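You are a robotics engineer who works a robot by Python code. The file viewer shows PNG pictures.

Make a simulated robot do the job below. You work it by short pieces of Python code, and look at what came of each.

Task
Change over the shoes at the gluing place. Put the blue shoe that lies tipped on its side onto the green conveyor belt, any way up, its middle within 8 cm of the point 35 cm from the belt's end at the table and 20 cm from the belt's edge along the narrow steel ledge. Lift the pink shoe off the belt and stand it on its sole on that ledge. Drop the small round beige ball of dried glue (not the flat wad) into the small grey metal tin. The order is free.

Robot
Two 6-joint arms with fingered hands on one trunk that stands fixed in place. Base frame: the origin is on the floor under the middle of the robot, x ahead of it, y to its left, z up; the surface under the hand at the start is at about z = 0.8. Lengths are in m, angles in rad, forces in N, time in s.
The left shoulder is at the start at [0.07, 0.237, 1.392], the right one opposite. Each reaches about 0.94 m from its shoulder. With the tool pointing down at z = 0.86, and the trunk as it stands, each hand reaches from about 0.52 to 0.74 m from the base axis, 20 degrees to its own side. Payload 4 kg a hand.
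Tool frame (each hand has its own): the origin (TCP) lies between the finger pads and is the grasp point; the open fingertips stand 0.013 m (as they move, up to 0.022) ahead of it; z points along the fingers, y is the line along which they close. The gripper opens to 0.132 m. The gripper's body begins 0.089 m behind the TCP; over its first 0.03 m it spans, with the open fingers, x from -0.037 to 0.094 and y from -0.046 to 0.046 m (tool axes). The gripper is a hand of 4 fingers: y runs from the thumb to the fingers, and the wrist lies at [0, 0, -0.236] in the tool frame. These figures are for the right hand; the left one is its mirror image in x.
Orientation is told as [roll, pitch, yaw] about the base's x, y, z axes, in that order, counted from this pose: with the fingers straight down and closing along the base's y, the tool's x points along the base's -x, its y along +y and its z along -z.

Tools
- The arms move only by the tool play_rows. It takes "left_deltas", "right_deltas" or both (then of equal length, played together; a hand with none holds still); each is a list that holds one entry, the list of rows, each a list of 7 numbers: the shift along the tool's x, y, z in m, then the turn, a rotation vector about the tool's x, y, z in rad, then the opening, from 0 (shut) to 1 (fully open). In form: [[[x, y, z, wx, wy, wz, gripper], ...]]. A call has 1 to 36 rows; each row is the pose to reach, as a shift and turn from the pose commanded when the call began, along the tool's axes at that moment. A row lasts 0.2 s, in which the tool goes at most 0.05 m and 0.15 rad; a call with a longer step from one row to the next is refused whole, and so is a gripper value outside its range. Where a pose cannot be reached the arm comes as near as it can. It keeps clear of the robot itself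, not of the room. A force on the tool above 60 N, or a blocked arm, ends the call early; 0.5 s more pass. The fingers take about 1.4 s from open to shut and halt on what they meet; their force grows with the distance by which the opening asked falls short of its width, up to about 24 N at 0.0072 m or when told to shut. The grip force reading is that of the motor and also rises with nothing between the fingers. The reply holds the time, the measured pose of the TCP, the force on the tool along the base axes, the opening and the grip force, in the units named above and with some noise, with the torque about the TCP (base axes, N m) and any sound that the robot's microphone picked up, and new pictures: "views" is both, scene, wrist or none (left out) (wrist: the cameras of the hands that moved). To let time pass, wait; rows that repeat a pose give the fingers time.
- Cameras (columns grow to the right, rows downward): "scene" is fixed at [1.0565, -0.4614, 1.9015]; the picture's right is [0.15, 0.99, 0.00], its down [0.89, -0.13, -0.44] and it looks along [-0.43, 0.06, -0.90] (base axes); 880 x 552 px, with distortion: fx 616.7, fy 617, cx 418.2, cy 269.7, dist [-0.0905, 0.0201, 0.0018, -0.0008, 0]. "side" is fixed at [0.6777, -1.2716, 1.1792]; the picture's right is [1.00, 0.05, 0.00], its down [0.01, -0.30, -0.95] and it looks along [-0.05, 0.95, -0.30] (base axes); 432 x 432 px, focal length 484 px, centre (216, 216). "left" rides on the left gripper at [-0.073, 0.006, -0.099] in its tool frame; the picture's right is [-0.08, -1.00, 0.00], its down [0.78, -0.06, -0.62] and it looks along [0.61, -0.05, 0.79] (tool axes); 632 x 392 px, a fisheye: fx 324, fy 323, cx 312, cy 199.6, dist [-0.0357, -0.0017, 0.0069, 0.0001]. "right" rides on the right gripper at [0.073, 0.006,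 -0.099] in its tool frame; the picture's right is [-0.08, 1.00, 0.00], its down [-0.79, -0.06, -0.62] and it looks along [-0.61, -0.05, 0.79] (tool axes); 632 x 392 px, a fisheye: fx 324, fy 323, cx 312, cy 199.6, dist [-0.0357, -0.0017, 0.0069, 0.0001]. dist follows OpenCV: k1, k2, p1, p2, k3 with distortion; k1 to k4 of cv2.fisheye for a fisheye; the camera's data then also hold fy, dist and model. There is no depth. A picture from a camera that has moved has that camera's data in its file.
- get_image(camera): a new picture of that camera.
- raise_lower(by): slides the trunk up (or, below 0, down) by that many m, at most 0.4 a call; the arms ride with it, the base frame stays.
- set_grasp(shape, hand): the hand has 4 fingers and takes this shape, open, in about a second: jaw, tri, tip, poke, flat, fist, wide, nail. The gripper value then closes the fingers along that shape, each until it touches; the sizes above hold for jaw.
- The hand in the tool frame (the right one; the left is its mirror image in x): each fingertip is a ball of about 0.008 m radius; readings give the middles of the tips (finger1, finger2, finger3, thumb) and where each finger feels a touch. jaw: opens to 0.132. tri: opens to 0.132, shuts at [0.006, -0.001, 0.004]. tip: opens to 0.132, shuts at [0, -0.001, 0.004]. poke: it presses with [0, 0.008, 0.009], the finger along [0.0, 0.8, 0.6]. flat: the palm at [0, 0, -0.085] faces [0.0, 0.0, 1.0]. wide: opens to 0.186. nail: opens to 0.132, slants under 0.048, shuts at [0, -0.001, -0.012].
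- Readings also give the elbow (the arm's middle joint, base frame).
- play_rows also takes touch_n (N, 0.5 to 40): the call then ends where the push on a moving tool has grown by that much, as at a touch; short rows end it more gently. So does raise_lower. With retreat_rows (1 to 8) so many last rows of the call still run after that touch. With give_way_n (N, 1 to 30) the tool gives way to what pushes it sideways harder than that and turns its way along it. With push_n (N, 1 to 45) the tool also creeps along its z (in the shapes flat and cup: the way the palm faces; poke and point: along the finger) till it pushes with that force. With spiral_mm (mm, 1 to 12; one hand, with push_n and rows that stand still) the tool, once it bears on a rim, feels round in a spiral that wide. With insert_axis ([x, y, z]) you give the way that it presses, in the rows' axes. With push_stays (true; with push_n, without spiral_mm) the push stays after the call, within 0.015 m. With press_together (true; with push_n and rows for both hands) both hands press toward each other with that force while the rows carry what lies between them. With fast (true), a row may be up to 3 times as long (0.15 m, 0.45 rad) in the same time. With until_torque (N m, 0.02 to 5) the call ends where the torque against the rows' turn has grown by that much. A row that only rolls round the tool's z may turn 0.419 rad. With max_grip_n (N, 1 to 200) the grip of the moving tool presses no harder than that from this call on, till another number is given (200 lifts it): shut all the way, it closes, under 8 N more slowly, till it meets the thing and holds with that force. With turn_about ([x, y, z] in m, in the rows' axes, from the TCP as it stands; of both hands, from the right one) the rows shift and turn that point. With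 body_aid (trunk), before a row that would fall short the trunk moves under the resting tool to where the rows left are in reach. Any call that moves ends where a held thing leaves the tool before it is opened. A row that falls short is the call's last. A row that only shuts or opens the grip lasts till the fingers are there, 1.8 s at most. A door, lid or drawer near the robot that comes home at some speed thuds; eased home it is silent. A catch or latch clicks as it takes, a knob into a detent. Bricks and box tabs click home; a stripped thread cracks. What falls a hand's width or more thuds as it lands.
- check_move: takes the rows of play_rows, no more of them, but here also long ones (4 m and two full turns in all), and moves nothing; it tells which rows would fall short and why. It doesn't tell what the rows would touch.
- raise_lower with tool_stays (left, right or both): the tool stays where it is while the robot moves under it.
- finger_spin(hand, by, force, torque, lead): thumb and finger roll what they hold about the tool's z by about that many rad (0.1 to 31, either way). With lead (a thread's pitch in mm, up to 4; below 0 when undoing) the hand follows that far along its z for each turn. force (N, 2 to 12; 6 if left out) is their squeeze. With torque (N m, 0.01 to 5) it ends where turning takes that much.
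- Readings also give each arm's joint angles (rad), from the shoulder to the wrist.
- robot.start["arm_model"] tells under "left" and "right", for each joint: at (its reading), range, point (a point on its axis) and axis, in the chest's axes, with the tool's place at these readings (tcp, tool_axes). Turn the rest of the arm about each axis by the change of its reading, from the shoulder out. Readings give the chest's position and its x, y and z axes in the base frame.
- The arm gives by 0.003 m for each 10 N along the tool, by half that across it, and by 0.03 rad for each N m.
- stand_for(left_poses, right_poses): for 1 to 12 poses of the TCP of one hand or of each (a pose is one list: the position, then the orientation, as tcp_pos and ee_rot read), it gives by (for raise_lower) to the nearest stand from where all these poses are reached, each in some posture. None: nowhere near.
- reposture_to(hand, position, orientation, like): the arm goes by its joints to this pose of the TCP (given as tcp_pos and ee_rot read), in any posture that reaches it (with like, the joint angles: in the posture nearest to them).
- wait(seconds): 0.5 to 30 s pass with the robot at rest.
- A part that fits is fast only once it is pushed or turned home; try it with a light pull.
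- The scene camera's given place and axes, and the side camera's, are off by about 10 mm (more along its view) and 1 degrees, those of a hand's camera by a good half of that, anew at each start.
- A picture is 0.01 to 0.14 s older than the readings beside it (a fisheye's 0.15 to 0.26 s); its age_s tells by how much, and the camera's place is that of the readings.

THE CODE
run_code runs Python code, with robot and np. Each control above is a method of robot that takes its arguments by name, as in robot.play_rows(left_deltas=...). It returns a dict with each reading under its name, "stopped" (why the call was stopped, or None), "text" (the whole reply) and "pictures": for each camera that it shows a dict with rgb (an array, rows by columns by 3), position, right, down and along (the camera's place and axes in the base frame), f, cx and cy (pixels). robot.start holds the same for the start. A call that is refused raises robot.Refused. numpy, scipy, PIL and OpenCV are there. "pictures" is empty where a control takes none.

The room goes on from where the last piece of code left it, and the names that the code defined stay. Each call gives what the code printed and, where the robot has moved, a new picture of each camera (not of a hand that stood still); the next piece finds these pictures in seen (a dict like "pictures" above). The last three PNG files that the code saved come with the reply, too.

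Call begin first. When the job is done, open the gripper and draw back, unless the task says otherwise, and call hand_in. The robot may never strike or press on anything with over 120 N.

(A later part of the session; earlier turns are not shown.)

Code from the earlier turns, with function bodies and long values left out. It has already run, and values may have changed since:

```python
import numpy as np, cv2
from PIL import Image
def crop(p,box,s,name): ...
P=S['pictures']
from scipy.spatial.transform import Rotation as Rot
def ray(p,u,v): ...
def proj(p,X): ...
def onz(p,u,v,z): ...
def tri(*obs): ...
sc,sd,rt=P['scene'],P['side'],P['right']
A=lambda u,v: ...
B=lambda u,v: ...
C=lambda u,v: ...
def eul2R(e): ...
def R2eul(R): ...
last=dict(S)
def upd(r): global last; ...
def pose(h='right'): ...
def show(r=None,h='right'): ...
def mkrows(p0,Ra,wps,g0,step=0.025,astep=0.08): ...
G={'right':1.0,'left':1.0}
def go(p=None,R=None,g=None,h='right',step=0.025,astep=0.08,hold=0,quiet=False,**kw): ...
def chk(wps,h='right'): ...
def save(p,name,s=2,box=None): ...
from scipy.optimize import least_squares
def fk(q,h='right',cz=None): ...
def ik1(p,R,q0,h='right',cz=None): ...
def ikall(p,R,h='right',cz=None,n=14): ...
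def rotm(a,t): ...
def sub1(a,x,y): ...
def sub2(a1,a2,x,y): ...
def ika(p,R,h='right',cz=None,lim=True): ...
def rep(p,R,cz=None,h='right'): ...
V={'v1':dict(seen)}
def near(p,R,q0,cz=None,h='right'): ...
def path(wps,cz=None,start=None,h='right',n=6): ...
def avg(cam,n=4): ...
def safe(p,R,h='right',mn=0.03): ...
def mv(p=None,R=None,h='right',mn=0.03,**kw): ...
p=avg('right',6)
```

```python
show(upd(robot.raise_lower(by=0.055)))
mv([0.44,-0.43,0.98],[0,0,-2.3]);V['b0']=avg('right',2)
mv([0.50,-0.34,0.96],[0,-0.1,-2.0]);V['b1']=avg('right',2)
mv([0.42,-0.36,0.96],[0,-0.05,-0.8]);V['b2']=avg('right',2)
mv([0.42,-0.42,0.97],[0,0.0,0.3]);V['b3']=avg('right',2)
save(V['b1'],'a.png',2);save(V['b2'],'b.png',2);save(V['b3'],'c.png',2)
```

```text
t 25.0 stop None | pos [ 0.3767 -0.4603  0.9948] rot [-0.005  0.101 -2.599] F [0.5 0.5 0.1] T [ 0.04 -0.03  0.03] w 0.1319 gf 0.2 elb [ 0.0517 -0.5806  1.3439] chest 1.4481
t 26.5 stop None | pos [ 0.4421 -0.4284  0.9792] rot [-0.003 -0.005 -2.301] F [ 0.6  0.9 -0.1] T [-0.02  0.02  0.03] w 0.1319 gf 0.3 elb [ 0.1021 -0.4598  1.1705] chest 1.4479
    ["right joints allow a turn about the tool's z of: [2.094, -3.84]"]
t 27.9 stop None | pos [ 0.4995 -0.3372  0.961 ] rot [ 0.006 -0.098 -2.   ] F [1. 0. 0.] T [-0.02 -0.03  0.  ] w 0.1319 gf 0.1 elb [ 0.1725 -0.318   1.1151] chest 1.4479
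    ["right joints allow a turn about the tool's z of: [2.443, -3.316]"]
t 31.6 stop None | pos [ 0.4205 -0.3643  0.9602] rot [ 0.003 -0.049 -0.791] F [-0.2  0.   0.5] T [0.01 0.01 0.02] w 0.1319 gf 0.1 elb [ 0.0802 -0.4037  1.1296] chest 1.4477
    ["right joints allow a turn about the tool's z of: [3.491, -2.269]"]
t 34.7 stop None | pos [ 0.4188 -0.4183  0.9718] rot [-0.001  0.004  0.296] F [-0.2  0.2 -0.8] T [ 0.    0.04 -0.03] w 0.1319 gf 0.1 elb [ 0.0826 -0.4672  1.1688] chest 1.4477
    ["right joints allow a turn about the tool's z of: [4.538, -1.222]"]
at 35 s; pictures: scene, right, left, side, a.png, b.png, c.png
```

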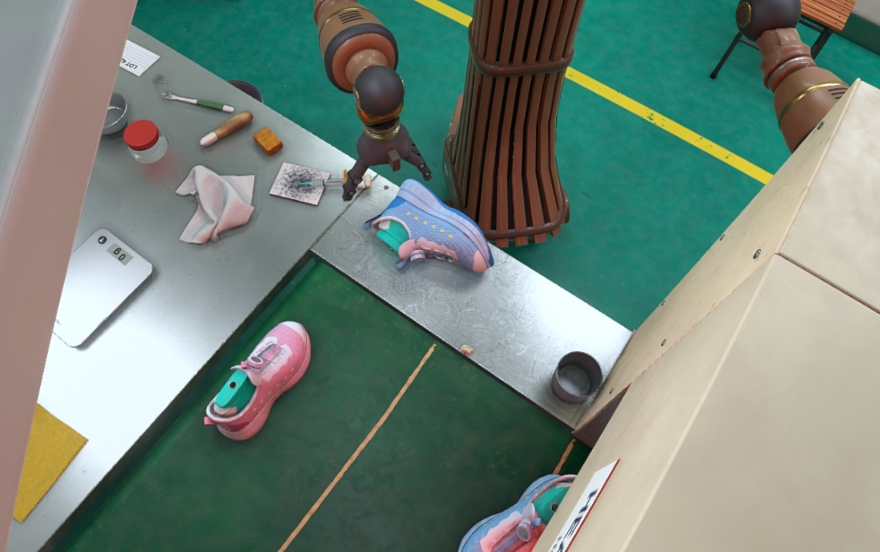

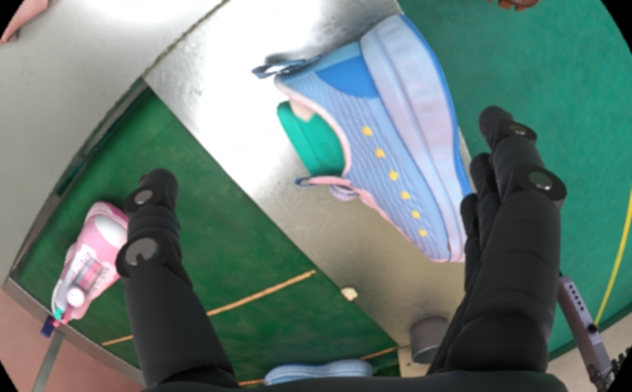

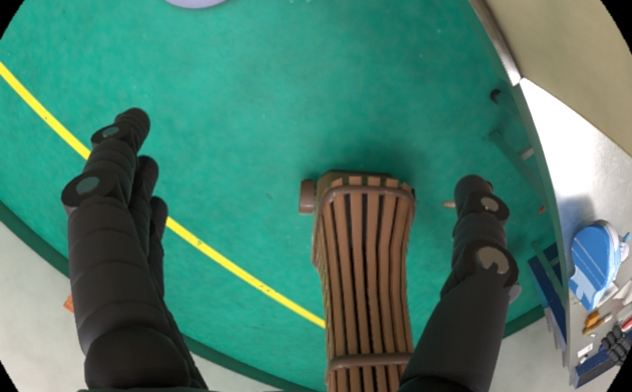

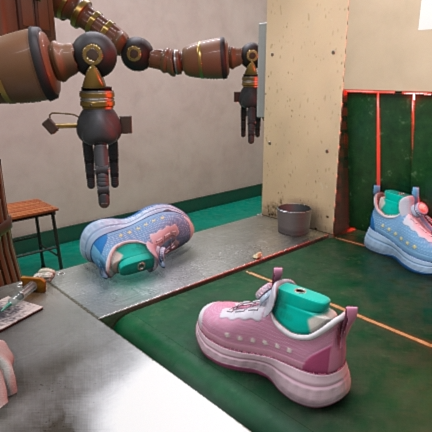

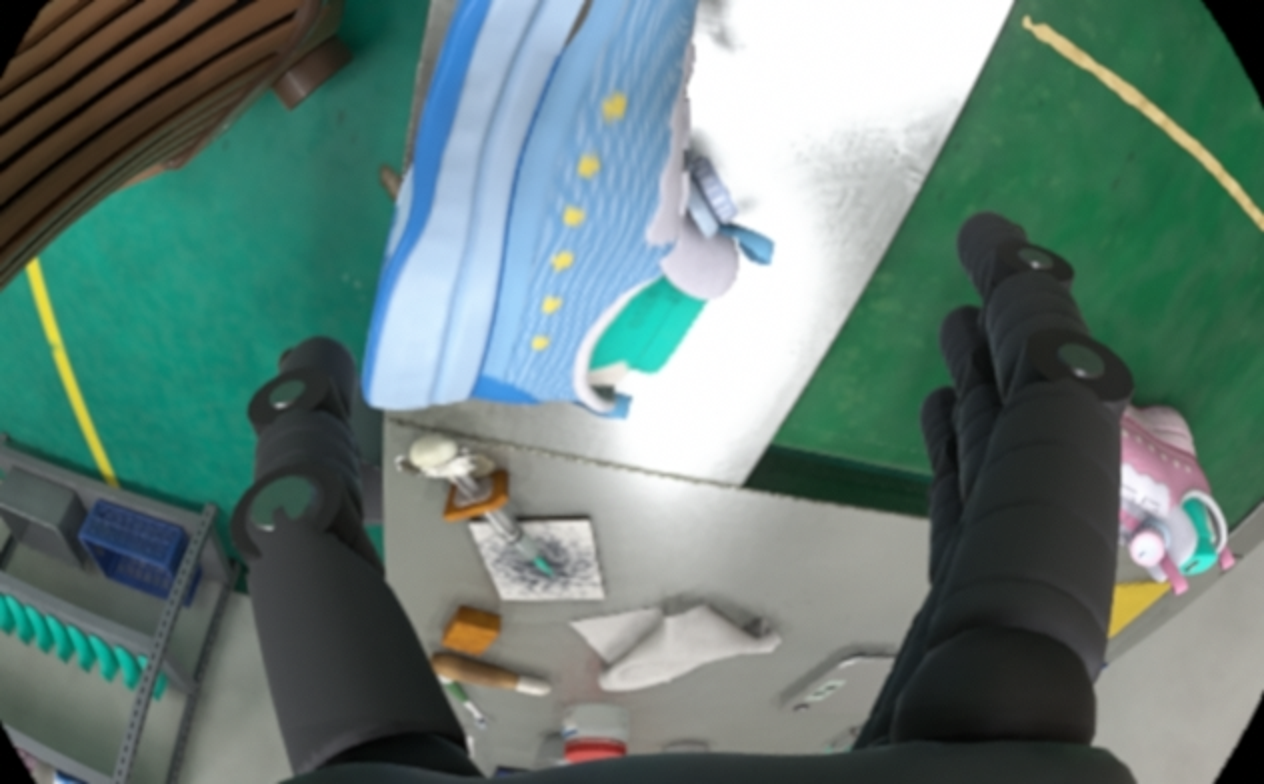

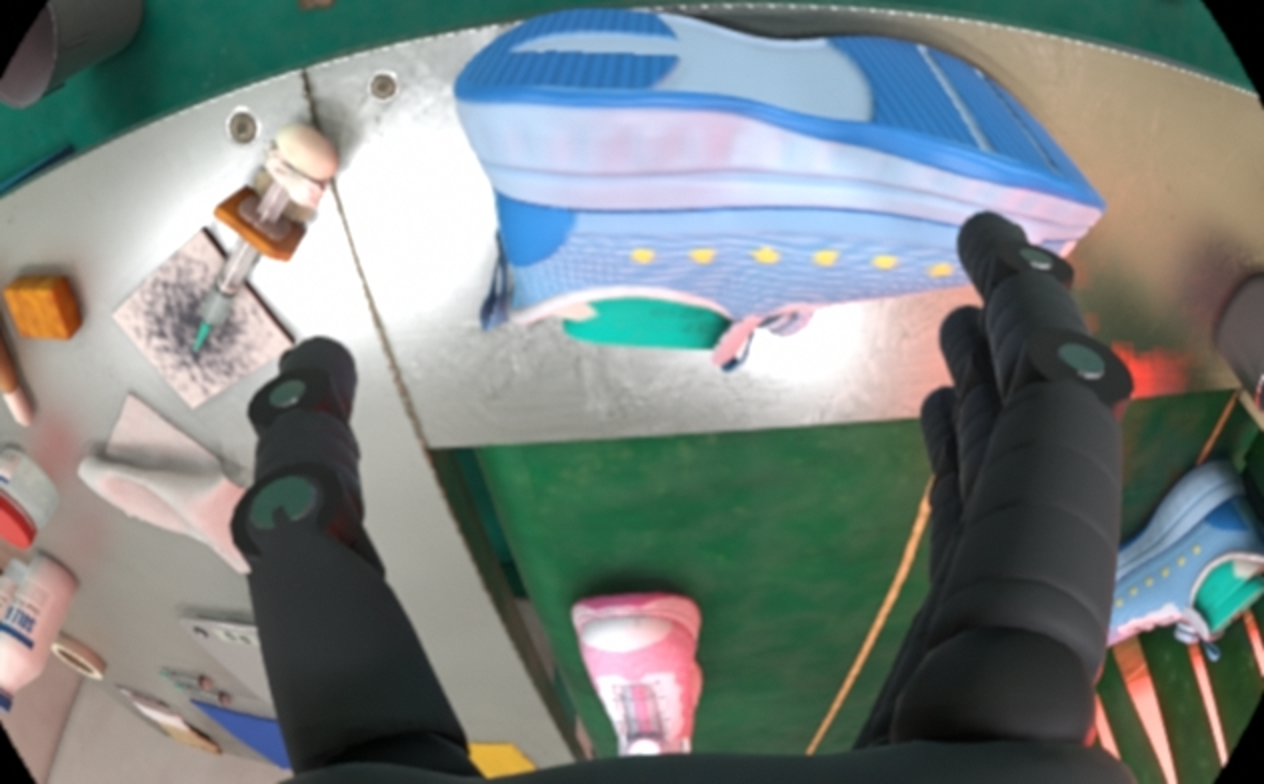

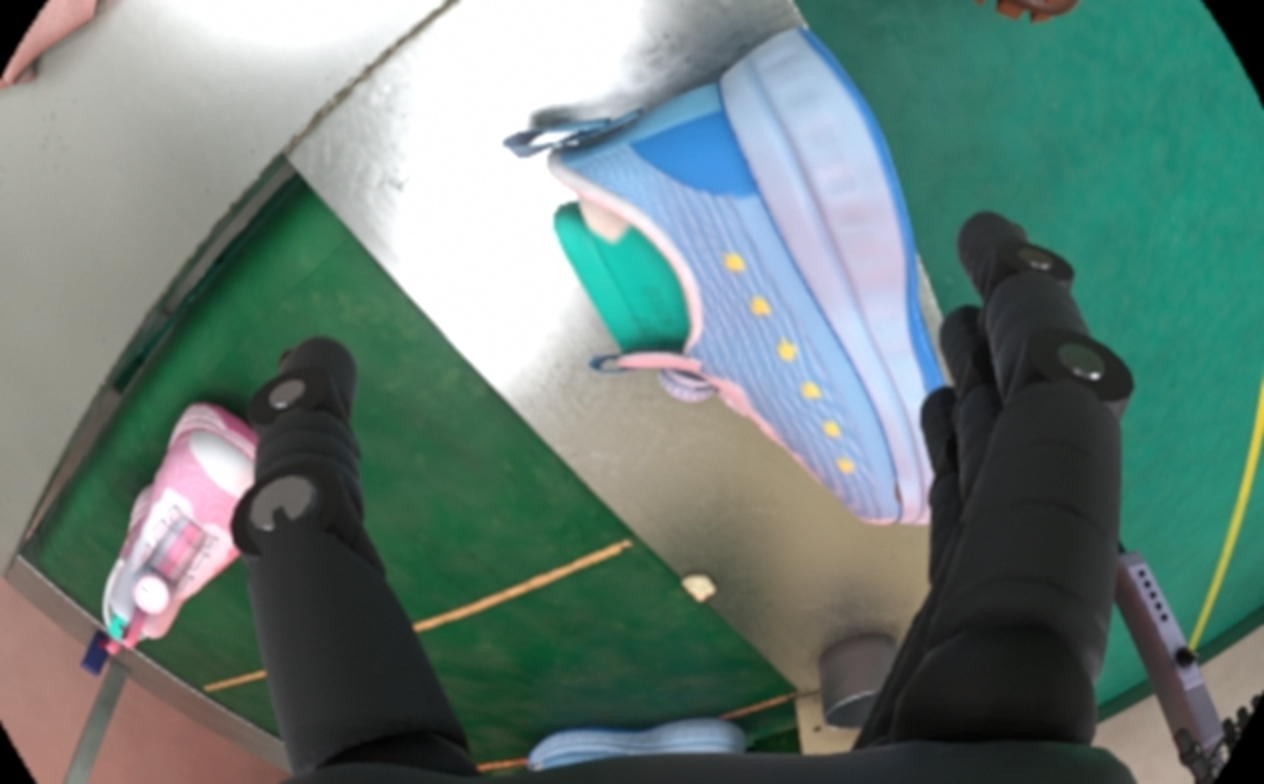

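```python
def px(u,v,s=2,o=(0,0)): return (o[0]+(u+.5)/s-.5,o[1]+(v+.5)/s-.5)
VW={'sc':(sc,'scene',3,(250,130)),'sd':(sd,'side',3,(0,150)),'rt':(rt,'right',2.5,(150,0)),'v2':(V['v2']['right'],'right',2,(0,0)),'v3':(V['v3']['right'],'right',2,(0,0))}
for k in ['b0','b1','b2','b3','t1','t2','t3','t4']: VW[k]=(V[k],'right',2,(0,0))
OB={}
for k,l in dict(b1=[(540,343),(551,305),(562,261),(573,216),(588,166),(614,105)],b2=[(642,256),(702,256),(766,255),(825,258),(884,262),(940,270)],b3=[(734,263),(760,306),(787,350),(811,390),(832,429),(846,466)],rt=[(580,138),(610,168),(641,198),(670,227),(698,256),(721,288)],sc=[(475,251),(500,265),(527,277),(551,289),(577,302),(601,319)],sd=[(362,257),(389,246),(414,236),(437,225),(461,214),(486,203)]).items():
    for i,x in enumerate(l): OB.setdefault('s%d'%(i+1),{})[k]=x
OB['corner']=dict(b1=(745,485),b2=(430,449),b3=(285,153),t3=(712,226),t4=(967,215),t1=(623,73),t2=(665,73),rt=(188,158),sc=(182,358),sd=(298,505))
OB['screw1']=dict(b2=(383,86),t3=(312,150),t4=(479,266),sc=(408,172),sd=(182,370))
OB['screw2']=dict(b2=(242,126),t3=(328,275),t4=(544,408),sc=(325,122))
OB['line']=dict(b1=(1027,20),b3=(629,543),v2=(624,178),t1=(1135,33),v3=(538,184),rt=(567,470),sc=(555,645),sd=(738,365))
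OB['ball']=dict(b3=(698,587),v2=(748,226),v3=(707,246),rt=(645,503),sc=(650,658),sd=(772,316))
for k,l in dict(t3=[(404,343),(538,309),(597,453),(477,476)],t4=[(661,461),(807,369),(900,512),(771,580)],b2=[(203,228),(297,343),(193,408),(113,317)],b1=[(468,520),(589,517),(605,598),(501,600)],sc=[(243,130),(202,224),(59,190),(102,97)]).items():
    for i,x in enumerate(l): OB.setdefault('p%d'%i,{})[k]=x
OB['pinktab']=dict(sc=((208-250)*3,(421-130)*3),sd=(1055,474),v2=(58,527),b1=(1230,565),t1=(918,601))
OB['far']=dict(sc=(970,905),sd=(1000,255),b3=(795,695),b2=(1240,391))
CAL={'scene':np.zeros(6),'side':np.zeros(6),'right':np.zeros(6)}
def fix(p,cam='right',c=None):
    c=CAL[cam] if c is None else c
    M=np.stack([p['right'],p['down'],p['along']],1);M2=M@Rot.from_rotvec(c[3:]).as_matrix()
    return {**p,'position':np.array(p['position'])+M@c[:3],'right':M2[:,0],'down':M2[:,1],'along':M2[:,2]}
def BA():
    names=list(OB);cams=list(CAL)
    X0=[tri(*[(VW[k][0],*px(*x,VW[k][2],VW[k][3])) for k,x in OB[n].items()])[0] for n in names]
    def f(x,det=False):
        cs={c:x[6*i:6*i+6] for i,c in enumerate(cams)};F={k:fix(v[0],v[1],cs[v[1]]) for k,v in VW.items()};r=[];D={}
        for i,n in enumerate(names):
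            for k,o in OB[n].items():
                e=proj(F[k],x[18+3*i:21+3*i])[0]-px(*o,VW[k][2],VW[k][3]);r+=list(e/(1.2 if VW[k][1]=='right' else .6));D[n,k]=e
        for c in cams: r+=list(cs[c]/(np.array([.006]*3+[.01]*3) if c=='right' else np.array([.012]*3+[.017]*3)))
        return D if det else np.array(r)
    s=least_squares(f,np.r_[np.zeros(18),np.ravel(X0)],loss='soft_l1',x_scale=0.01)
    for i,c in enumerate(cams): CAL[c]=s.x[6*i:6*i+6];print(c,CAL[c])
    D=f(s.x,True);print('rms',np.sqrt(np.mean([e@e for e in D.values()])),{k:e.round(1) for k,e in D.items() if e@e>6})
    return {n:s.x[18+3*i:21+3*i] for i,n in enumerate(names)}
PT=BA()
for n in PT: print(n,PT[n])
```

```text
scene [-0.0061 -0.0024 -0.0082 -0.0023  0.0126  0.0091]
side [-0.0036  0.0044  0.0063  0.0074 -0.0078  0.0007]
right [-0.0046 -0.0015 -0.0003  0.0015 -0.0044 -0.0057]
rms 1.3554865924102377 {('s5', 'b3'): array([-2.6,  0.6]), ('s6', 'b3'): array([-2.9,  0.6]), ('corner', 't3'): array([ 0.9, -2.8]), ('line', 'b3'): array([-4.5, -0.3]), ('ball', 'b3'): array([-4., -1.]), ('pinktab', 'v2'): array([-1.6,  2.9]), ('far', 'b3'): array([-3.2,  0.2])}
s1 [ 0.435  -0.3799  0.8617]
s2 [ 0.4493 -0.3656  0.8642]
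s3 [ 0.4635 -0.3502  0.8671]
s4 [ 0.4768 -0.3361  0.8708]
s5 [ 0.4908 -0.322   0.8748]
s6 [ 0.5069 -0.3087  0.8777]
corner [ 0.4468 -0.5844  0.793 ]
screw1 [ 0.3209 -0.4109  0.7925]
screw2 [ 0.2688 -0.4642  0.7936]
line [ 0.6849 -0.3669  0.785 ]
ball [ 0.7067 -0.3106  0.7978]
p0 [ 0.2705 -0.5245  0.7983]
p1 [ 0.3455 -0.5604  0.7967]
p2 [ 0.3001 -0.6591  0.7995]
p3 [ 0.2254 -0.6229  0.8007]
pinktab [ 0.7989 -0.7641  0.914 ]
far [ 0.8908 -0.1473  0.7904]
at 35 s; pictures: none, as the robot has not moved
```

```python
O=np.array([0.4468,-0.5844,0]);ang=np.radians(44.55);U=np.array([np.cos(ang),np.sin(ang),0]);Vv=np.array([np.sin(ang),-np.cos(ang),0]);Z=np.array([0,0,1.])
def L2B(u,v,z): return O+U*u+Vv*v+Z*z
def B2L(p): p=np.array(p)-O;return np.array([p@U,p@Vv,p[2]])
FX={k:fix(v[0],v[1]) for k,v in VW.items()}
PG=dict(
sc=[(470,148),(490,147),(520,165),(560,195),(600,228),(640,247),(680,285),(712,330),(730,375),(732,405),(715,415),(695,427),(670,422),(630,402),(612,397),(570,390),(525,385),(505,392),(485,390),(478,385),(455,383),(445,372),(410,345),(378,318),(385,305),(368,290),(362,280),(385,255),(410,235),(440,198),(450,170)],
b2=[(456,90),(470,60),(510,25),(560,10),(620,9),(680,15),(740,33),(800,38),(880,38),(940,48),(1000,80),(1060,145),(1104,205),(1100,222),(1075,250),(1040,275),(970,288),(900,295),(815,306),(805,330),(785,335),(760,328),(745,358),(715,350),(650,348),(575,342),(562,322),(510,322),(500,260),(495,195),(470,150)],
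b3=[(800,28),(830,55),(875,120),(905,200),(918,260),(922,320),(945,380),(975,450),(970,522),(890,524),(855,515),(820,480),(770,435),(720,398),(690,402),(665,392),(658,372),(618,368),(612,350),(580,300),(555,225),(557,208),(577,200),(550,175),(550,155),(640,112),(690,90),(720,80),(735,62),(770,40)],
b1=[(460,-600),(460,0),(435,60),(415,150),(395,220),(375,300),(363,385),(370,406),(400,410),(470,400),(520,403),(575,402),(600,414),(618,410),(620,385),(632,370),(660,372),(685,340),(705,300),(730,290),(738,260),(725,232),(737,212),(715,170),(690,150),(690,100),(697,0),(900,-600)],
sd=[(240,270),(250,238),(275,215),(320,204),(380,201),(410,188),(450,166),(490,161),(530,170),(562,195),(580,228),(582,245),(570,272),(540,292),(500,312),(478,325),(472,355),(455,364),(425,366),(375,376),(355,370),(335,384),(318,370),(295,352),(275,337),(255,325),(243,300)],
rt=[(640,-200),(540,-200),(540,0),(530,20),(490,48),(470,70),(420,103),(445,125),(448,135),(435,150),(470,200),(512,245),(515,260),(552,260),(558,275),(590,278),(600,265),(640,282),(690,310),(750,355),(775,360),(810,354),(826,340),(822,280),(790,220),(745,160),(700,85),(660,25),(640,0)])
def carve(PG,us,vs,zs):
    g=np.stack(np.meshgrid(us,vs,zs,indexing='ij'),-1).reshape(-1,3);X=O+g[:,:1]*U+g[:,1:2]*Vv+g[:,2:]*Z;ok=np.ones(len(g),bool)
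    for k,pg in PG.items():
        m=np.zeros((2400,2600),np.uint8);cv2.fillPoly(m,[np.array(pg,np.int32)+700],1);m=cv2.dilate(m,np.ones((5,5),np.uint8))
        s,o=VW[k][2:];i=np.where(ok)[0];uv=(proj(FX[k],X[i])-o+.5)*s-.5+700;uv=np.clip(uv.round().astype(int),0,[2599,2399])
        ok[i]=m[uv[:,1],uv[:,0]]>0
    return ok.reshape(len(us),len(vs),len(zs))
us=np.arange(0.02,0.36,.002);vs=np.arange(-0.28,-0.04,.002);zs=np.arange(0.792,0.92,.002)
H=carve(PG,us,vs,zs)
from PIL import ImageDraw
def grid(m,xs,ys,s=5,flip=False,title=''):
    im=Image.fromarray(np.kron(m.T[::-1] if flip else m.T,np.ones((s,s))).astype(np.uint8)).convert('RGB');d=ImageDraw.Draw(im)
    for x in np.arange(np.ceil(xs[0]/.02)*.02,xs[-1],.02):
        X=(x-xs[0])/.002*s+s/2;d.line([X,0,X,im.height],fill=(200,60,60));d.text((X+1,0),'%d'%round(x*100),fill=(255,255,0))
    for y in np.arange(np.ceil(ys[0]/.02)*.02,ys[-1],.02):
        Y=(y-ys[0])/.002*s+s/2;Y=im.height-Y if flip else Y;d.line([0,Y,im.width,Y],fill=(200,60,60));d.text((0,Y),'%d'%round(y*100),fill=(255,255,0))
    d.text((im.width-60,12),title,fill=(0,255,0));return im
def tile(ims,n):
    w,h=ims[0].size;T=Image.new('RGB',((w+6)*n,(h+6)*int(np.ceil(len(ims)/n))),(0,0,120))
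    for i,m in enumerate(ims):T.paste(m,(i%n*(w+6),i//n*(h+6)))
    return T
tile([grid(H[:,:,np.argmin(abs(zs-z))]*200,us,vs,4,title='z%.3f'%z) for z in (0.81,0.83,0.85,0.87)],2).save('a.png')
tile([grid(H[np.argmin(abs(us-u))]*200,vs,zs,4,True,'u%.3f'%u) for u in np.arange(0.10,0.27,0.02)],3).save('b.png')
def ortho(p,z,ur,vr,res=0.0004):
    uu=np.arange(*ur,res);vv=np.arange(*vr,res);g=np.stack(np.meshgrid(uu,vv),-1).reshape(-1,2)
    uv=proj(p,O+g[:,:1]*U+g[:,1:]*Vv+Z*z).reshape(len(vv),len(uu),2).astype(np.float32)
    im=Image.fromarray(cv2.remap(p['rgb'],uv[...,0],uv[...,1],cv2.INTER_CUBIC));d=ImageDraw.Draw(im,'RGBA');st=.02 if res<0.0006 else .05
    for x in np.arange(np.ceil(ur[0]/st)*st,ur[1],st): X=(x-ur[0])/res;d.line([X,0,X,im.height],fill=(255,0,0,90));d.text((X+1,0),'%d'%round(x*100),fill=(255,0,0))
    for y in np.arange(np.ceil(vr[0]/st)*st,vr[1],st): Y=(y-vr[0])/res;d.line([0,Y,im.width,Y],fill=(255,0,0,90));d.text((0,Y),'%d'%round(y*100),fill=(255,0,0))
    return im
tile([ortho(FX[k],0.83,(0.02,0.36),(-0.28,-0.04),0.0005) for k in ('sc','rt','b1','b3')],2).save('c.png')
for n in PT: print(n,B2L(PT[n]))
i=np.argwhere(H);print('centroid',us[i[:,0]].mean(),vs[i[:,1]].mean(),zs[i[:,2]].mean(),'bounds',[(a[i[:,j]].min(),a[i[:,j]].max()) for j,a in enumerate((us,vs,zs))])
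```

```text
s1 [ 0.1351 -0.154   0.8617]
s2 [ 0.1552 -0.1542  0.8642]
s3 [ 0.1761 -0.1552  0.8671]
s4 [ 0.1955 -0.1559  0.8708]
s5 [ 0.2155 -0.1561  0.8748]
s6 [ 0.2363 -0.1543  0.8777]
corner [-0.     -0.0001  0.793 ]
screw1 [ 0.032  -0.212   0.7925]
screw2 [-0.0425 -0.2105  0.7936]
line [0.3223 0.012  0.785 ]
ball [ 0.3773 -0.0128  0.7978]
p0 [-0.0836 -0.1664  0.7983]
p1 [-0.0553 -0.0882  0.7967]
p2 [-0.1569 -0.0497  0.7995]
p3 [-0.1848 -0.1279  0.8007]
pinktab [0.1248 0.375  0.914 ]
far [0.623  0.     0.7904]
centroid 0.18492878734239246 -0.1670918236742696 0.8366237069485347 bounds [(np.float64(0.07399999999999995), np.float64(0.32999999999999974)), (np.float64(-0.23399999999999999), np.float64(-0.08199999999999985)), (np.float64(0.792), np.float64(0.9080000000000001))]
at 35 s; pictures: a.png, b.png, c.png
```

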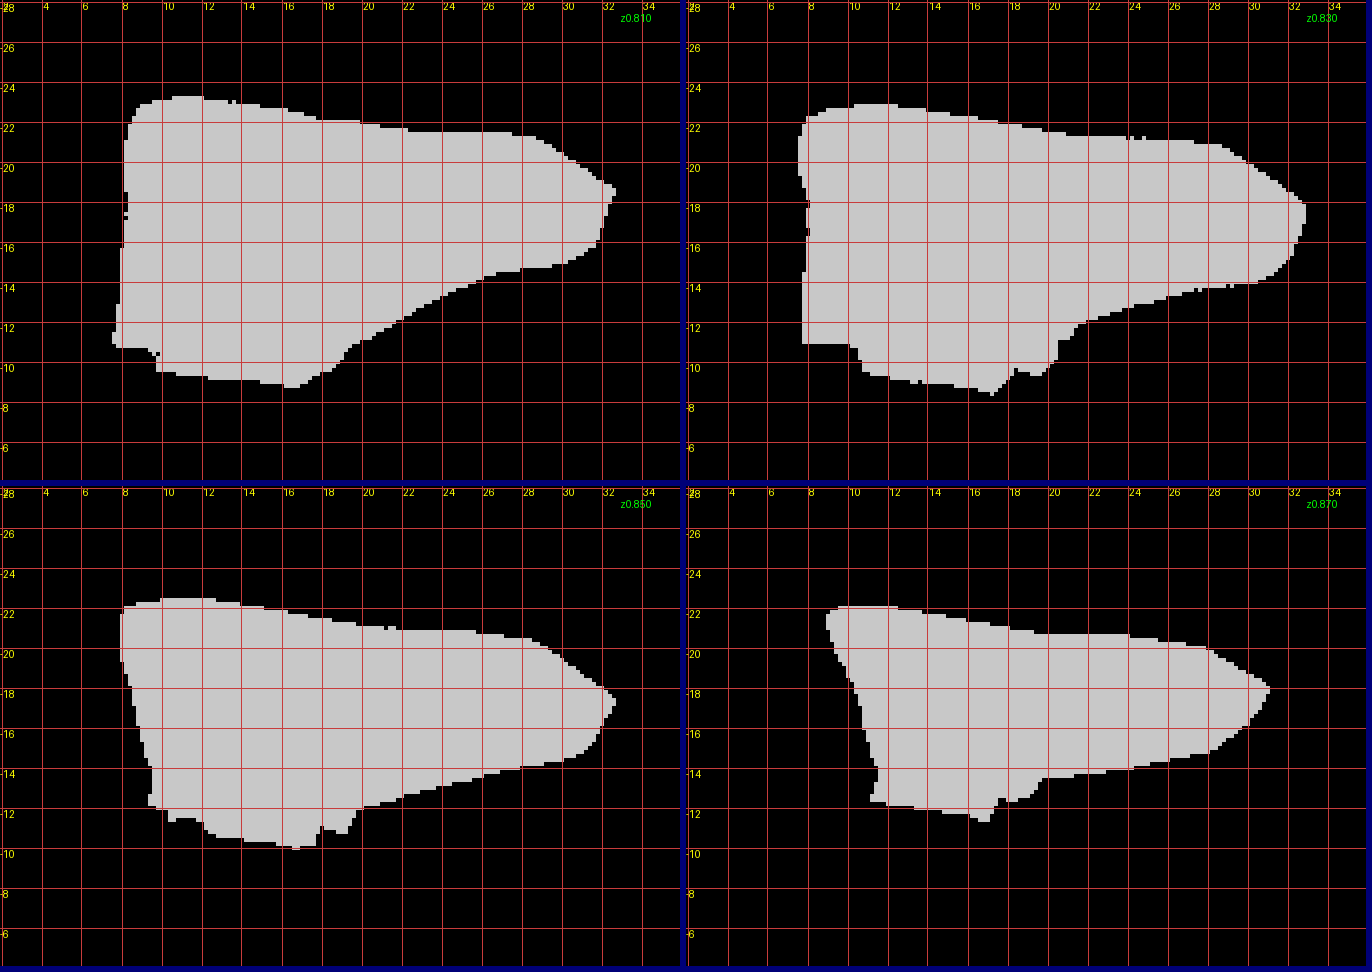

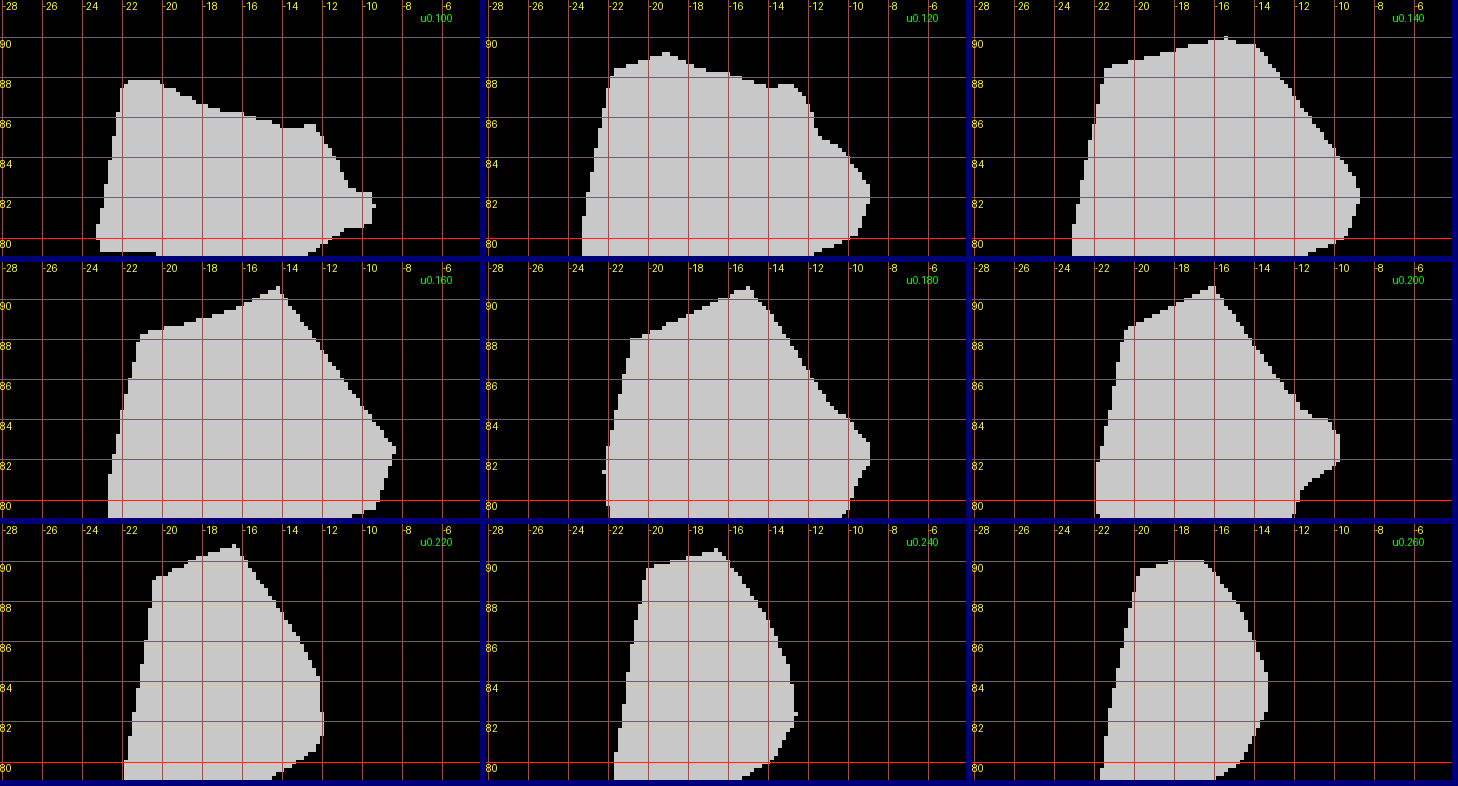

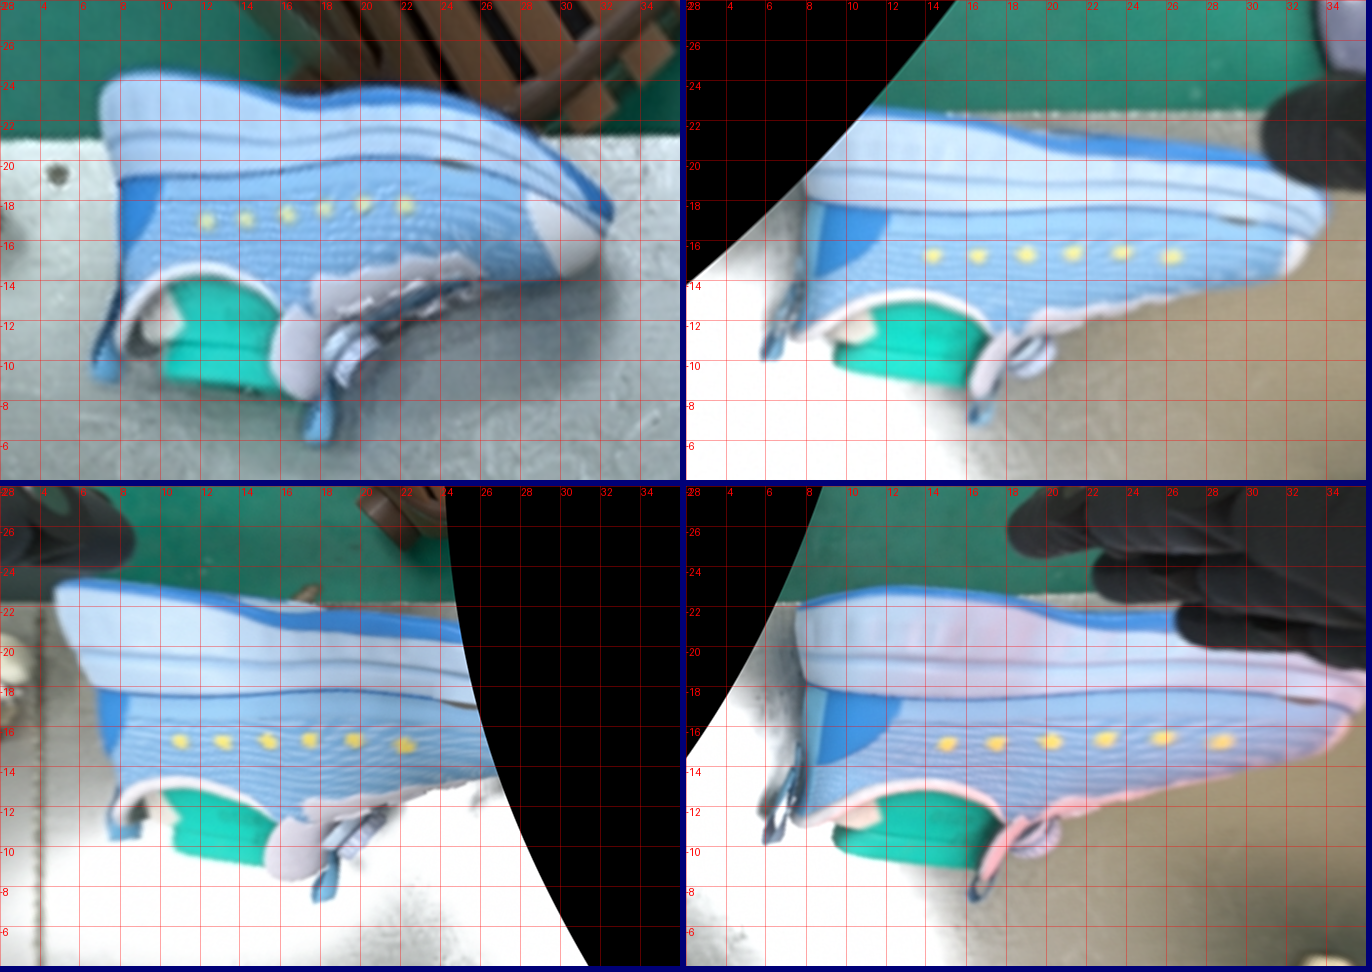

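```python
mv([0.52,-0.55,1.02],[0,0,-1.35])
ims=[]
def fingerpic():
    p=fix(avg('side',3),'side');t,R=pose()
    ys=np.arange(-0.12,0.12,.0005);zz=np.arange(-0.15,0.03,.0005);g=np.stack(np.meshgrid(ys,zz),-1).reshape(-1,2)
    uv=proj(p,t+g[:,:1]*R[:,1]+g[:,1:]*R[:,2]).reshape(len(zz),len(ys),2).astype(np.float32)
    im=Image.fromarray(cv2.remap(p['rgb'],uv[...,0],uv[...,1],cv2.INTER_CUBIC));d=ImageDraw.Draw(im,'RGBA')
    for x in np.arange(-.12,.12,.02): X=(x+.12)/.0005;d.line([X,0,X,im.height],fill=(255,0,0,90));d.text((X+1,0),'%d'%round(x*100),fill=(255,0,0))
    for y in np.arange(-.14,.03,.02): Y=(y+.15)/.0005;d.line([0,Y,im.width,Y],fill=(255,0,0,90));d.text((0,Y),'%d'%round(y*100),fill=(255,0,0))
    print(last['right_grip_width'],last['right_fingertips']);return im
for g in (1,0.72,0.45):
    go(g=g,hold=2,quiet=True);ims.append(fingerpic())
upd(robot.set_grasp(shape='wide',hand='right'));G['right']=1
for g in (1,0.72,0.51):
    go(g=g,hold=2,quiet=True);ims.append(fingerpic())
upd(robot.set_grasp(shape='jaw',hand='right'));G['right']=1
tile(ims,3).save('a.png')
```

```text
t 39.3 stop None | pos [ 0.5215 -0.5504  1.0179] rot [ 0.002  0.003 -1.35 ] F [-0.4  0.5 -0.2] T [-0.04 -0.02 -0.01] w 0.1319 gf 0.1 elb [ 0.1884 -0.4835  1.2167] chest 1.4477
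    ["right joints allow a turn about the tool's z of: [3.316, -2.618]"]
0.1319 [[0.0232, 0.0738, 0.0052], [0.0, 0.0742, 0.0049], [-0.0228, 0.0731, 0.0049], [-0.0002, -0.0753, 0.0034]]
0.0946 [[0.023, 0.0547, 0.006], [0.0001, 0.0551, 0.0055], [-0.0226, 0.0549, 0.0062], [-0.0003, -0.0567, 0.004]]
0.0584 [[0.0224, 0.0372, 0.0044], [-0.0001, 0.0368, 0.0055], [-0.0231, 0.0365, 0.0044], [0.0006, -0.0386, 0.0034]]
0.1847 [[0.023, 0.1004, -0.0112], [0.0, 0.1005, -0.0122], [-0.0231, 0.1016, -0.012], [-0.0003, -0.1014, -0.0156]]
0.1321 [[0.0232, 0.0759, 0.0049], [0.0005, 0.0749, 0.0053], [-0.0231, 0.0751, 0.0048], [0.0002, -0.0774, 0.0032]]
0.0922 [[0.0236, 0.0556, 0.006], [-0.0005, 0.0555, 0.0062], [-0.0235, 0.0547, 0.0049], [-0.0001, -0.0564, 0.0042]]
at 50 s; pictures: scene, right, side, a.png
```

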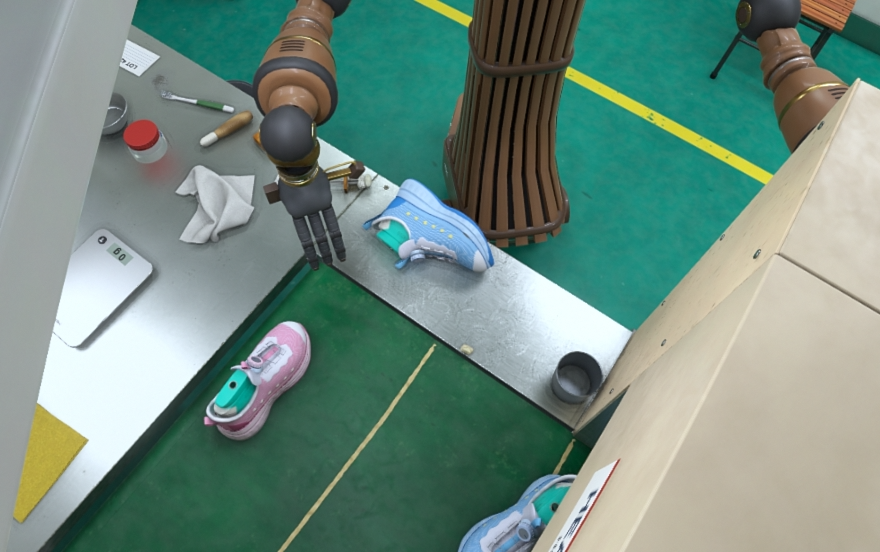

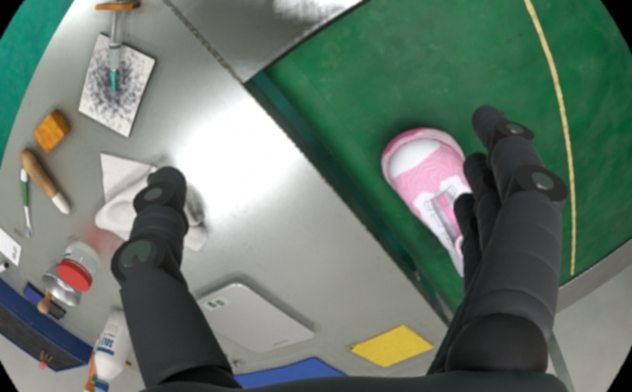

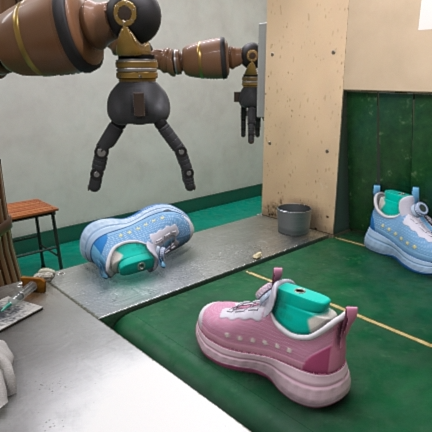

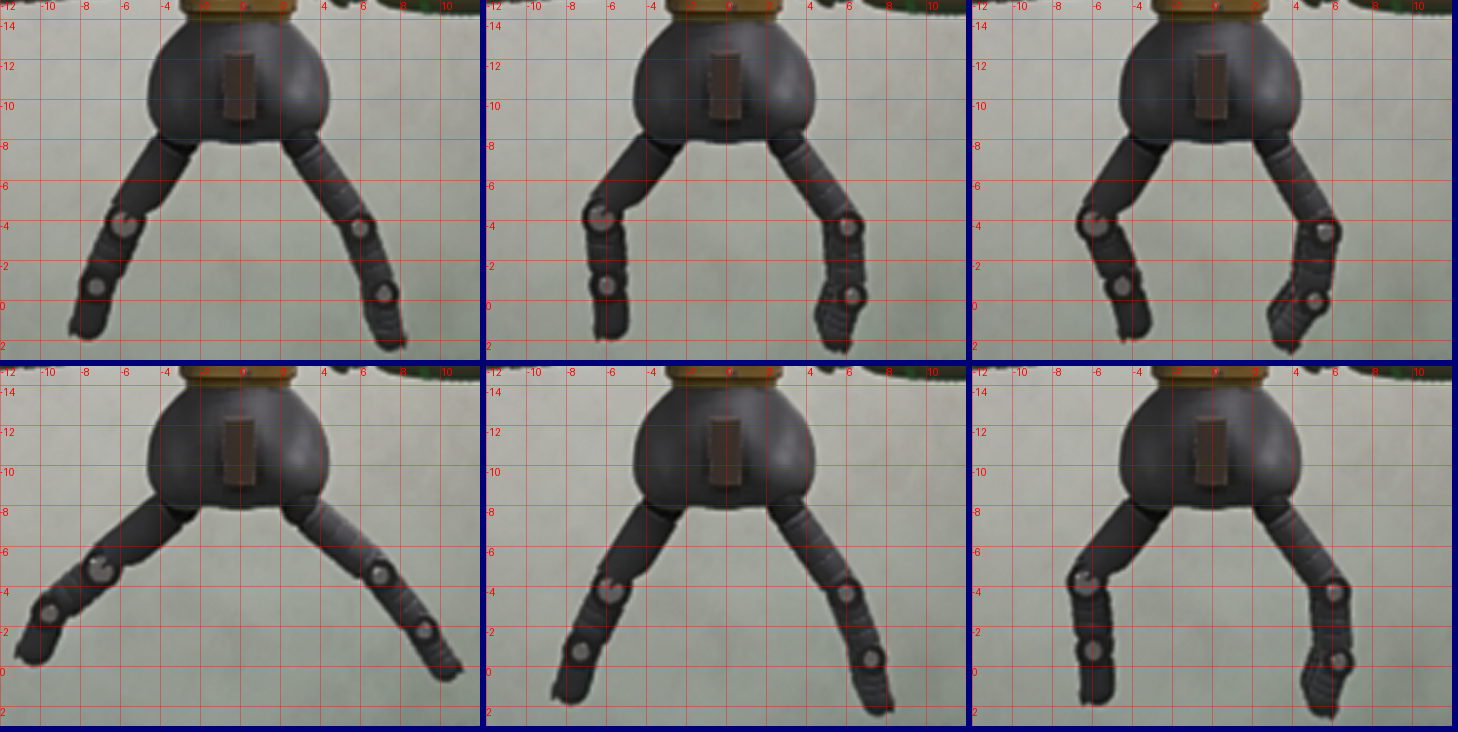

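```python
def bk(k,u,v): return (FX[k],*px(u,v,VW[k][2],VW[k][3]))
print('stand base',onz(FX['rt'],541,131,0.02),onz(P['left'],190,-10,0.02))
print('stand dev',tri((FX['rt'],597,188),bk('b3',1130,555)))
print('blue2 heel/toe',B2L(tri(bk('v2',888,530),bk('sd',1100,275))[0]),B2L(onz(*bk('v2',618,605),0.81)), B2L(onz(*bk('v2',760,560),0.785)))
def Rfrom(y,z):
    y=np.array(y,float);y/=np.linalg.norm(y);z=np.array(z,float);z-=y*(y@z);z/=np.linalg.norm(z);return np.stack([np.cross(y,z),y,z],1)
def RZ(a): return rotm([0,0,1],a)
def blueR(tilt):
    y=-np.sin(np.radians(7))*U-np.cos(np.radians(7))*Vv+np.tan(np.radians(5))*Z
    return Rfrom(y,-Z*np.cos(tilt)+(U*np.cos(np.radians(7))-Vv*np.sin(np.radians(7)))*np.sin(tilt))
pB=L2B(0.213,-0.166,0.834)
RB=blueR(np.radians(20));print(R2eul(RB));rep(pB,RB);rep(pB+[0,0,0.12],RB)
mid=L2B(0.20,-0.165,0.84)
for t in (20,28,33):
  for cz in (1.25,1.15,1.08):
    for dy in (-55,):
        Q=RZ(np.radians(dy));tgt=L2B(0.37,0.205,0.83);print(t,end=' ');rep(tgt+Q@(pB-mid),Q@blueR(np.radians(t)),cz)
```

```text
stand base [0.9456 0.6312 0.02  ] [0.7738 0.6197 0.02  ]
stand dev (array([0.7799, 0.371 , 0.6745]), [0.0226, 0.0226])
blue2 heel/toe [0.6554 0.0794 0.7977] [0.5731 0.3047 0.81  ] [0.6449 0.1985 0.785 ]
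[ 0.0929 -0.3489  0.8679]
[ 0.4821 -0.3167  0.834 ] [ 0.09 -0.35  0.87] None 
     [ 0.02  0.37  0.    1.45  0.71 -1.35 -2.55] mg 0.45 elb [ 0.11 -0.37  1.11]
     [ 0.02  0.37  0.    1.45 -2.43  1.35  0.59] mg 0.43 elb [ 0.11 -0.37  1.11]
[ 0.4821 -0.3167  0.954 ] [ 0.09 -0.35  0.87] None 
     [ 0.01  0.51  0.    1.78  0.83 -1.57 -2.32] mg 0.43 elb [ 0.11 -0.41  1.14]
     [ 0.01  0.51  0.    1.78 -2.31  1.57  0.82] mg 0.43 elb [ 0.11 -0.41  1.14]
20 [ 0.8673 -0.4723  0.824 ] [ 0.09 -0.35 -0.09] 1.25 NONE
20 [ 0.8673 -0.4723  0.824 ] [ 0.09 -0.35 -0.09] 1.15 NONE
20 [ 0.8673 -0.4723  0.824 ] [ 0.09 -0.35 -0.09] 1.08 NONE
28 [ 0.8673 -0.4723  0.824 ] [ 0.1  -0.49 -0.11] 1.25 NONE
28 [ 0.8673 -0.4723  0.824 ] [ 0.1  -0.49 -0.11] 1.15 NONE
28 [ 0.8673 -0.4723  0.824 ] [ 0.1  -0.49 -0.11] 1.08 NONE
33 [ 0.8673 -0.4723  0.824 ] [ 0.1  -0.58 -0.12] 1.25 NONE
33 [ 0.8673 -0.4723  0.824 ] [ 0.1  -0.58 -0.12] 1.15 NONE
33 [ 0.8673 -0.4723  0.824 ] [ 0.1  -0.58 -0.12] 1.08 NONE
at 50 s; pictures: none, as the robot has not moved
```

```python
path([([0.46,0.28,0.96],[0,-0.1,0]),([0.46,0.28,0.96],[0,-0.1,1.5]),([0.46,0.28,0.96],[0,-0.1,3.0])],h='left')
path([([0.46,0.28,0.96],[0,-0.1,0]),([0.46,0.28,0.96],[0,-0.1,-1.5]),([0.46,0.28,0.96],[0,-0.1,-3.0])],h='left')
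mv([0.46,0.28,0.96],[0,-0.1,0],h='left')
```

```text
[0.46 0.28 0.96] [ 0.  -0.1  0. ] margins [0.26 0.19 0.15 0.14 0.13 0.15] q [ 0.02  0.17  0.    1.94  0.17 -1.86  1.63] elb [0.11 0.3  1.1 ]
[0.46 0.28 0.96] [-0.  -0.1  1.5] margins [ 0.14  0.13  0.11  0.1   0.08 -0.05] q [ 0.08  0.07  0.    1.88 -0.03 -1.95  3.05] elb [0.13 0.26 1.09]
[0.46 0.28 0.96] [ 0.  -0.1  3. ] margins [ 0.02  0.01 -0.01 -0.02 -0.03 -0.03] q [ 0.15  0.13  0.    1.79  0.12 -2.04 -1.69] elb [0.15 0.28 1.1 ]
[0.46 0.28 0.96] [ 0.  -0.1  0. ] margins [0.26 0.19 0.15 0.14 0.13 0.15] q [ 0.02  0.17  0.    1.94  0.17 -1.86  1.63] elb [0.11 0.3  1.1 ]
[0.46 0.28 0.96] [ 0.  -0.1 -1.5] margins [0.15 0.15 0.14 0.13 0.11 0.09] q [ 0.08  0.23  0.    1.86  0.36 -1.92  0.18] elb [0.13 0.32 1.1 ]
[0.46 0.28 0.96] [ 0.  -0.1 -3. ] margins [ 0.07  0.04  0.02 -0.   -0.02 -0.03] q [ 0.15  0.15  0.    1.79  0.18 -2.03 -1.39] elb [0.15 0.29 1.1 ]
t 52.3 stop None | pos [0.46   0.2799 0.9599] rot [ 0.005 -0.101 -0.001] F [ 1.  -0.6  0.3] T [0.01 0.   0.  ] w 0.1319 gf 0.0 elb [0.1091 0.2936 1.0953] chest 1.4477
    ["left joints allow a turn about the tool's z of: [4.538, -1.222]"]
at 52 s; pictures: scene, left, side
```

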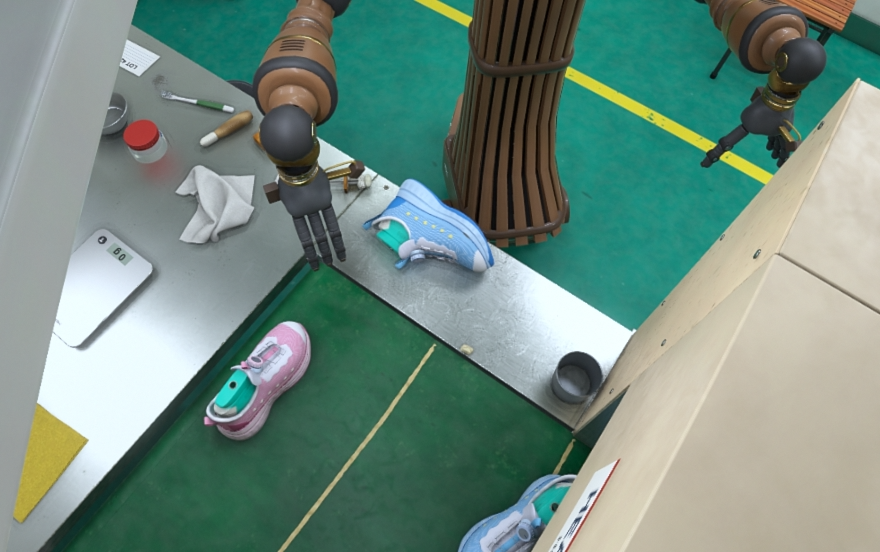

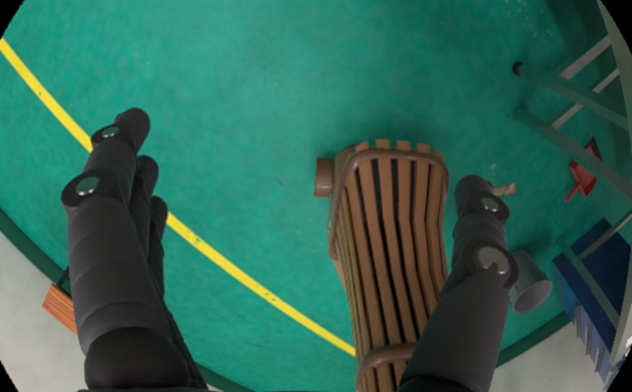

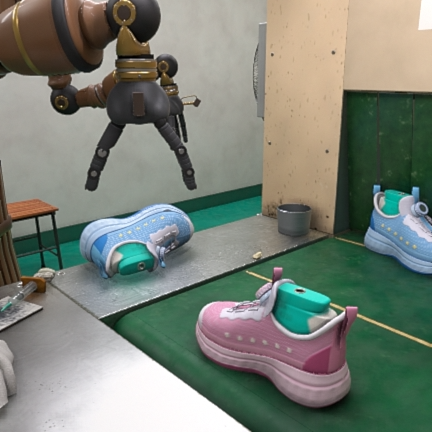

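```python
def blueR(tilt,roll=6):
    y=-np.sin(np.radians(7))*U-np.cos(np.radians(7))*Vv+np.tan(np.radians(roll))*Z
    return Rfrom(y,-Z*np.cos(tilt)+(U*np.cos(np.radians(7))-Vv*np.sin(np.radians(7)))*np.sin(tilt))
RB=blueR(np.radians(18));pB=L2B(0.212,-0.167,0.837)
mv([0.50,-0.42,1.0],[0,-0.2,-0.2])
mv(pB+[0,0,0.13],RB)
V['g0']=avg('right',2)
mv(pB+[0,0,0.075],RB,step=0.012)
V['g1']=avg('right',2)
def overlay(p,pts,name,s=2,box=None):
    box=box or (0,0,p['rgb'].shape[1],p['rgb'].shape[0])
    im=Image.fromarray(p['rgb']).crop(box);im=im.resize((int(im.width*s),int(im.height*s)),Image.BICUBIC);d=ImageDraw.Draw(im)
    for (u,v) in proj(p,pts):
        u=(u-box[0]+.5)*s;v=(v-box[1]+.5)*s;d.ellipse([u-4,v-4,u+4,v+4],outline=(255,0,0),width=2)
    im.save(name)
tips=lambda p,R,w:[p+R@np.array(t) for t in ([0.023,w/2+.008,.005],[0,w/2+.008,.005],[-0.023,w/2+.008,.005],[0,-w/2-.01,.004])]
overlay(fix(V['g1']),tips(pB,RB,0.132)+tips(pB,RB,0.095),'a.png')
overlay(FX['sd'],tips(pB,RB,0.132)+tips(pB,RB,0.095),'b.png',6,(60,170,230,300))
```

```text
t 55.7 stop None | pos [ 0.4997 -0.4188  1.0015] rot [-0.005 -0.204 -0.206] F [0.1 0.9 0.5] T [-0.01  0.   -0.01] w 0.1315 gf 0.0 elb [ 0.1199 -0.4472  1.1608] chest 1.4477
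    ["right joints allow a turn about the tool's z of: [4.189, -1.745]"]
t 59.0 stop None | pos [ 0.4792 -0.3187  0.9652] rot [ 0.112 -0.315  0.867] F [ 1.4 -0.6 -0.1] T [-0.02  0.03  0.02] w 0.1315 gf 0.0 elb [ 0.115  -0.413   1.1406] chest 1.4477
    ["right joints allow a turn about the tool's z of: [5.236, -0.698]"]
t 60.5 stop None | pos [ 0.4826 -0.3156  0.9131] rot [ 0.113 -0.314  0.865] F [-1.1  0.2  1.4] T [ 0.02 -0.01 -0.01] w 0.1315 gf 0.0 elb [ 0.1095 -0.3898  1.1253] chest 1.4477
    ["right joints allow a turn about the tool's z of: [5.411, -0.524]"]
at 61 s; pictures: scene, right, side, a.png, b.png
```

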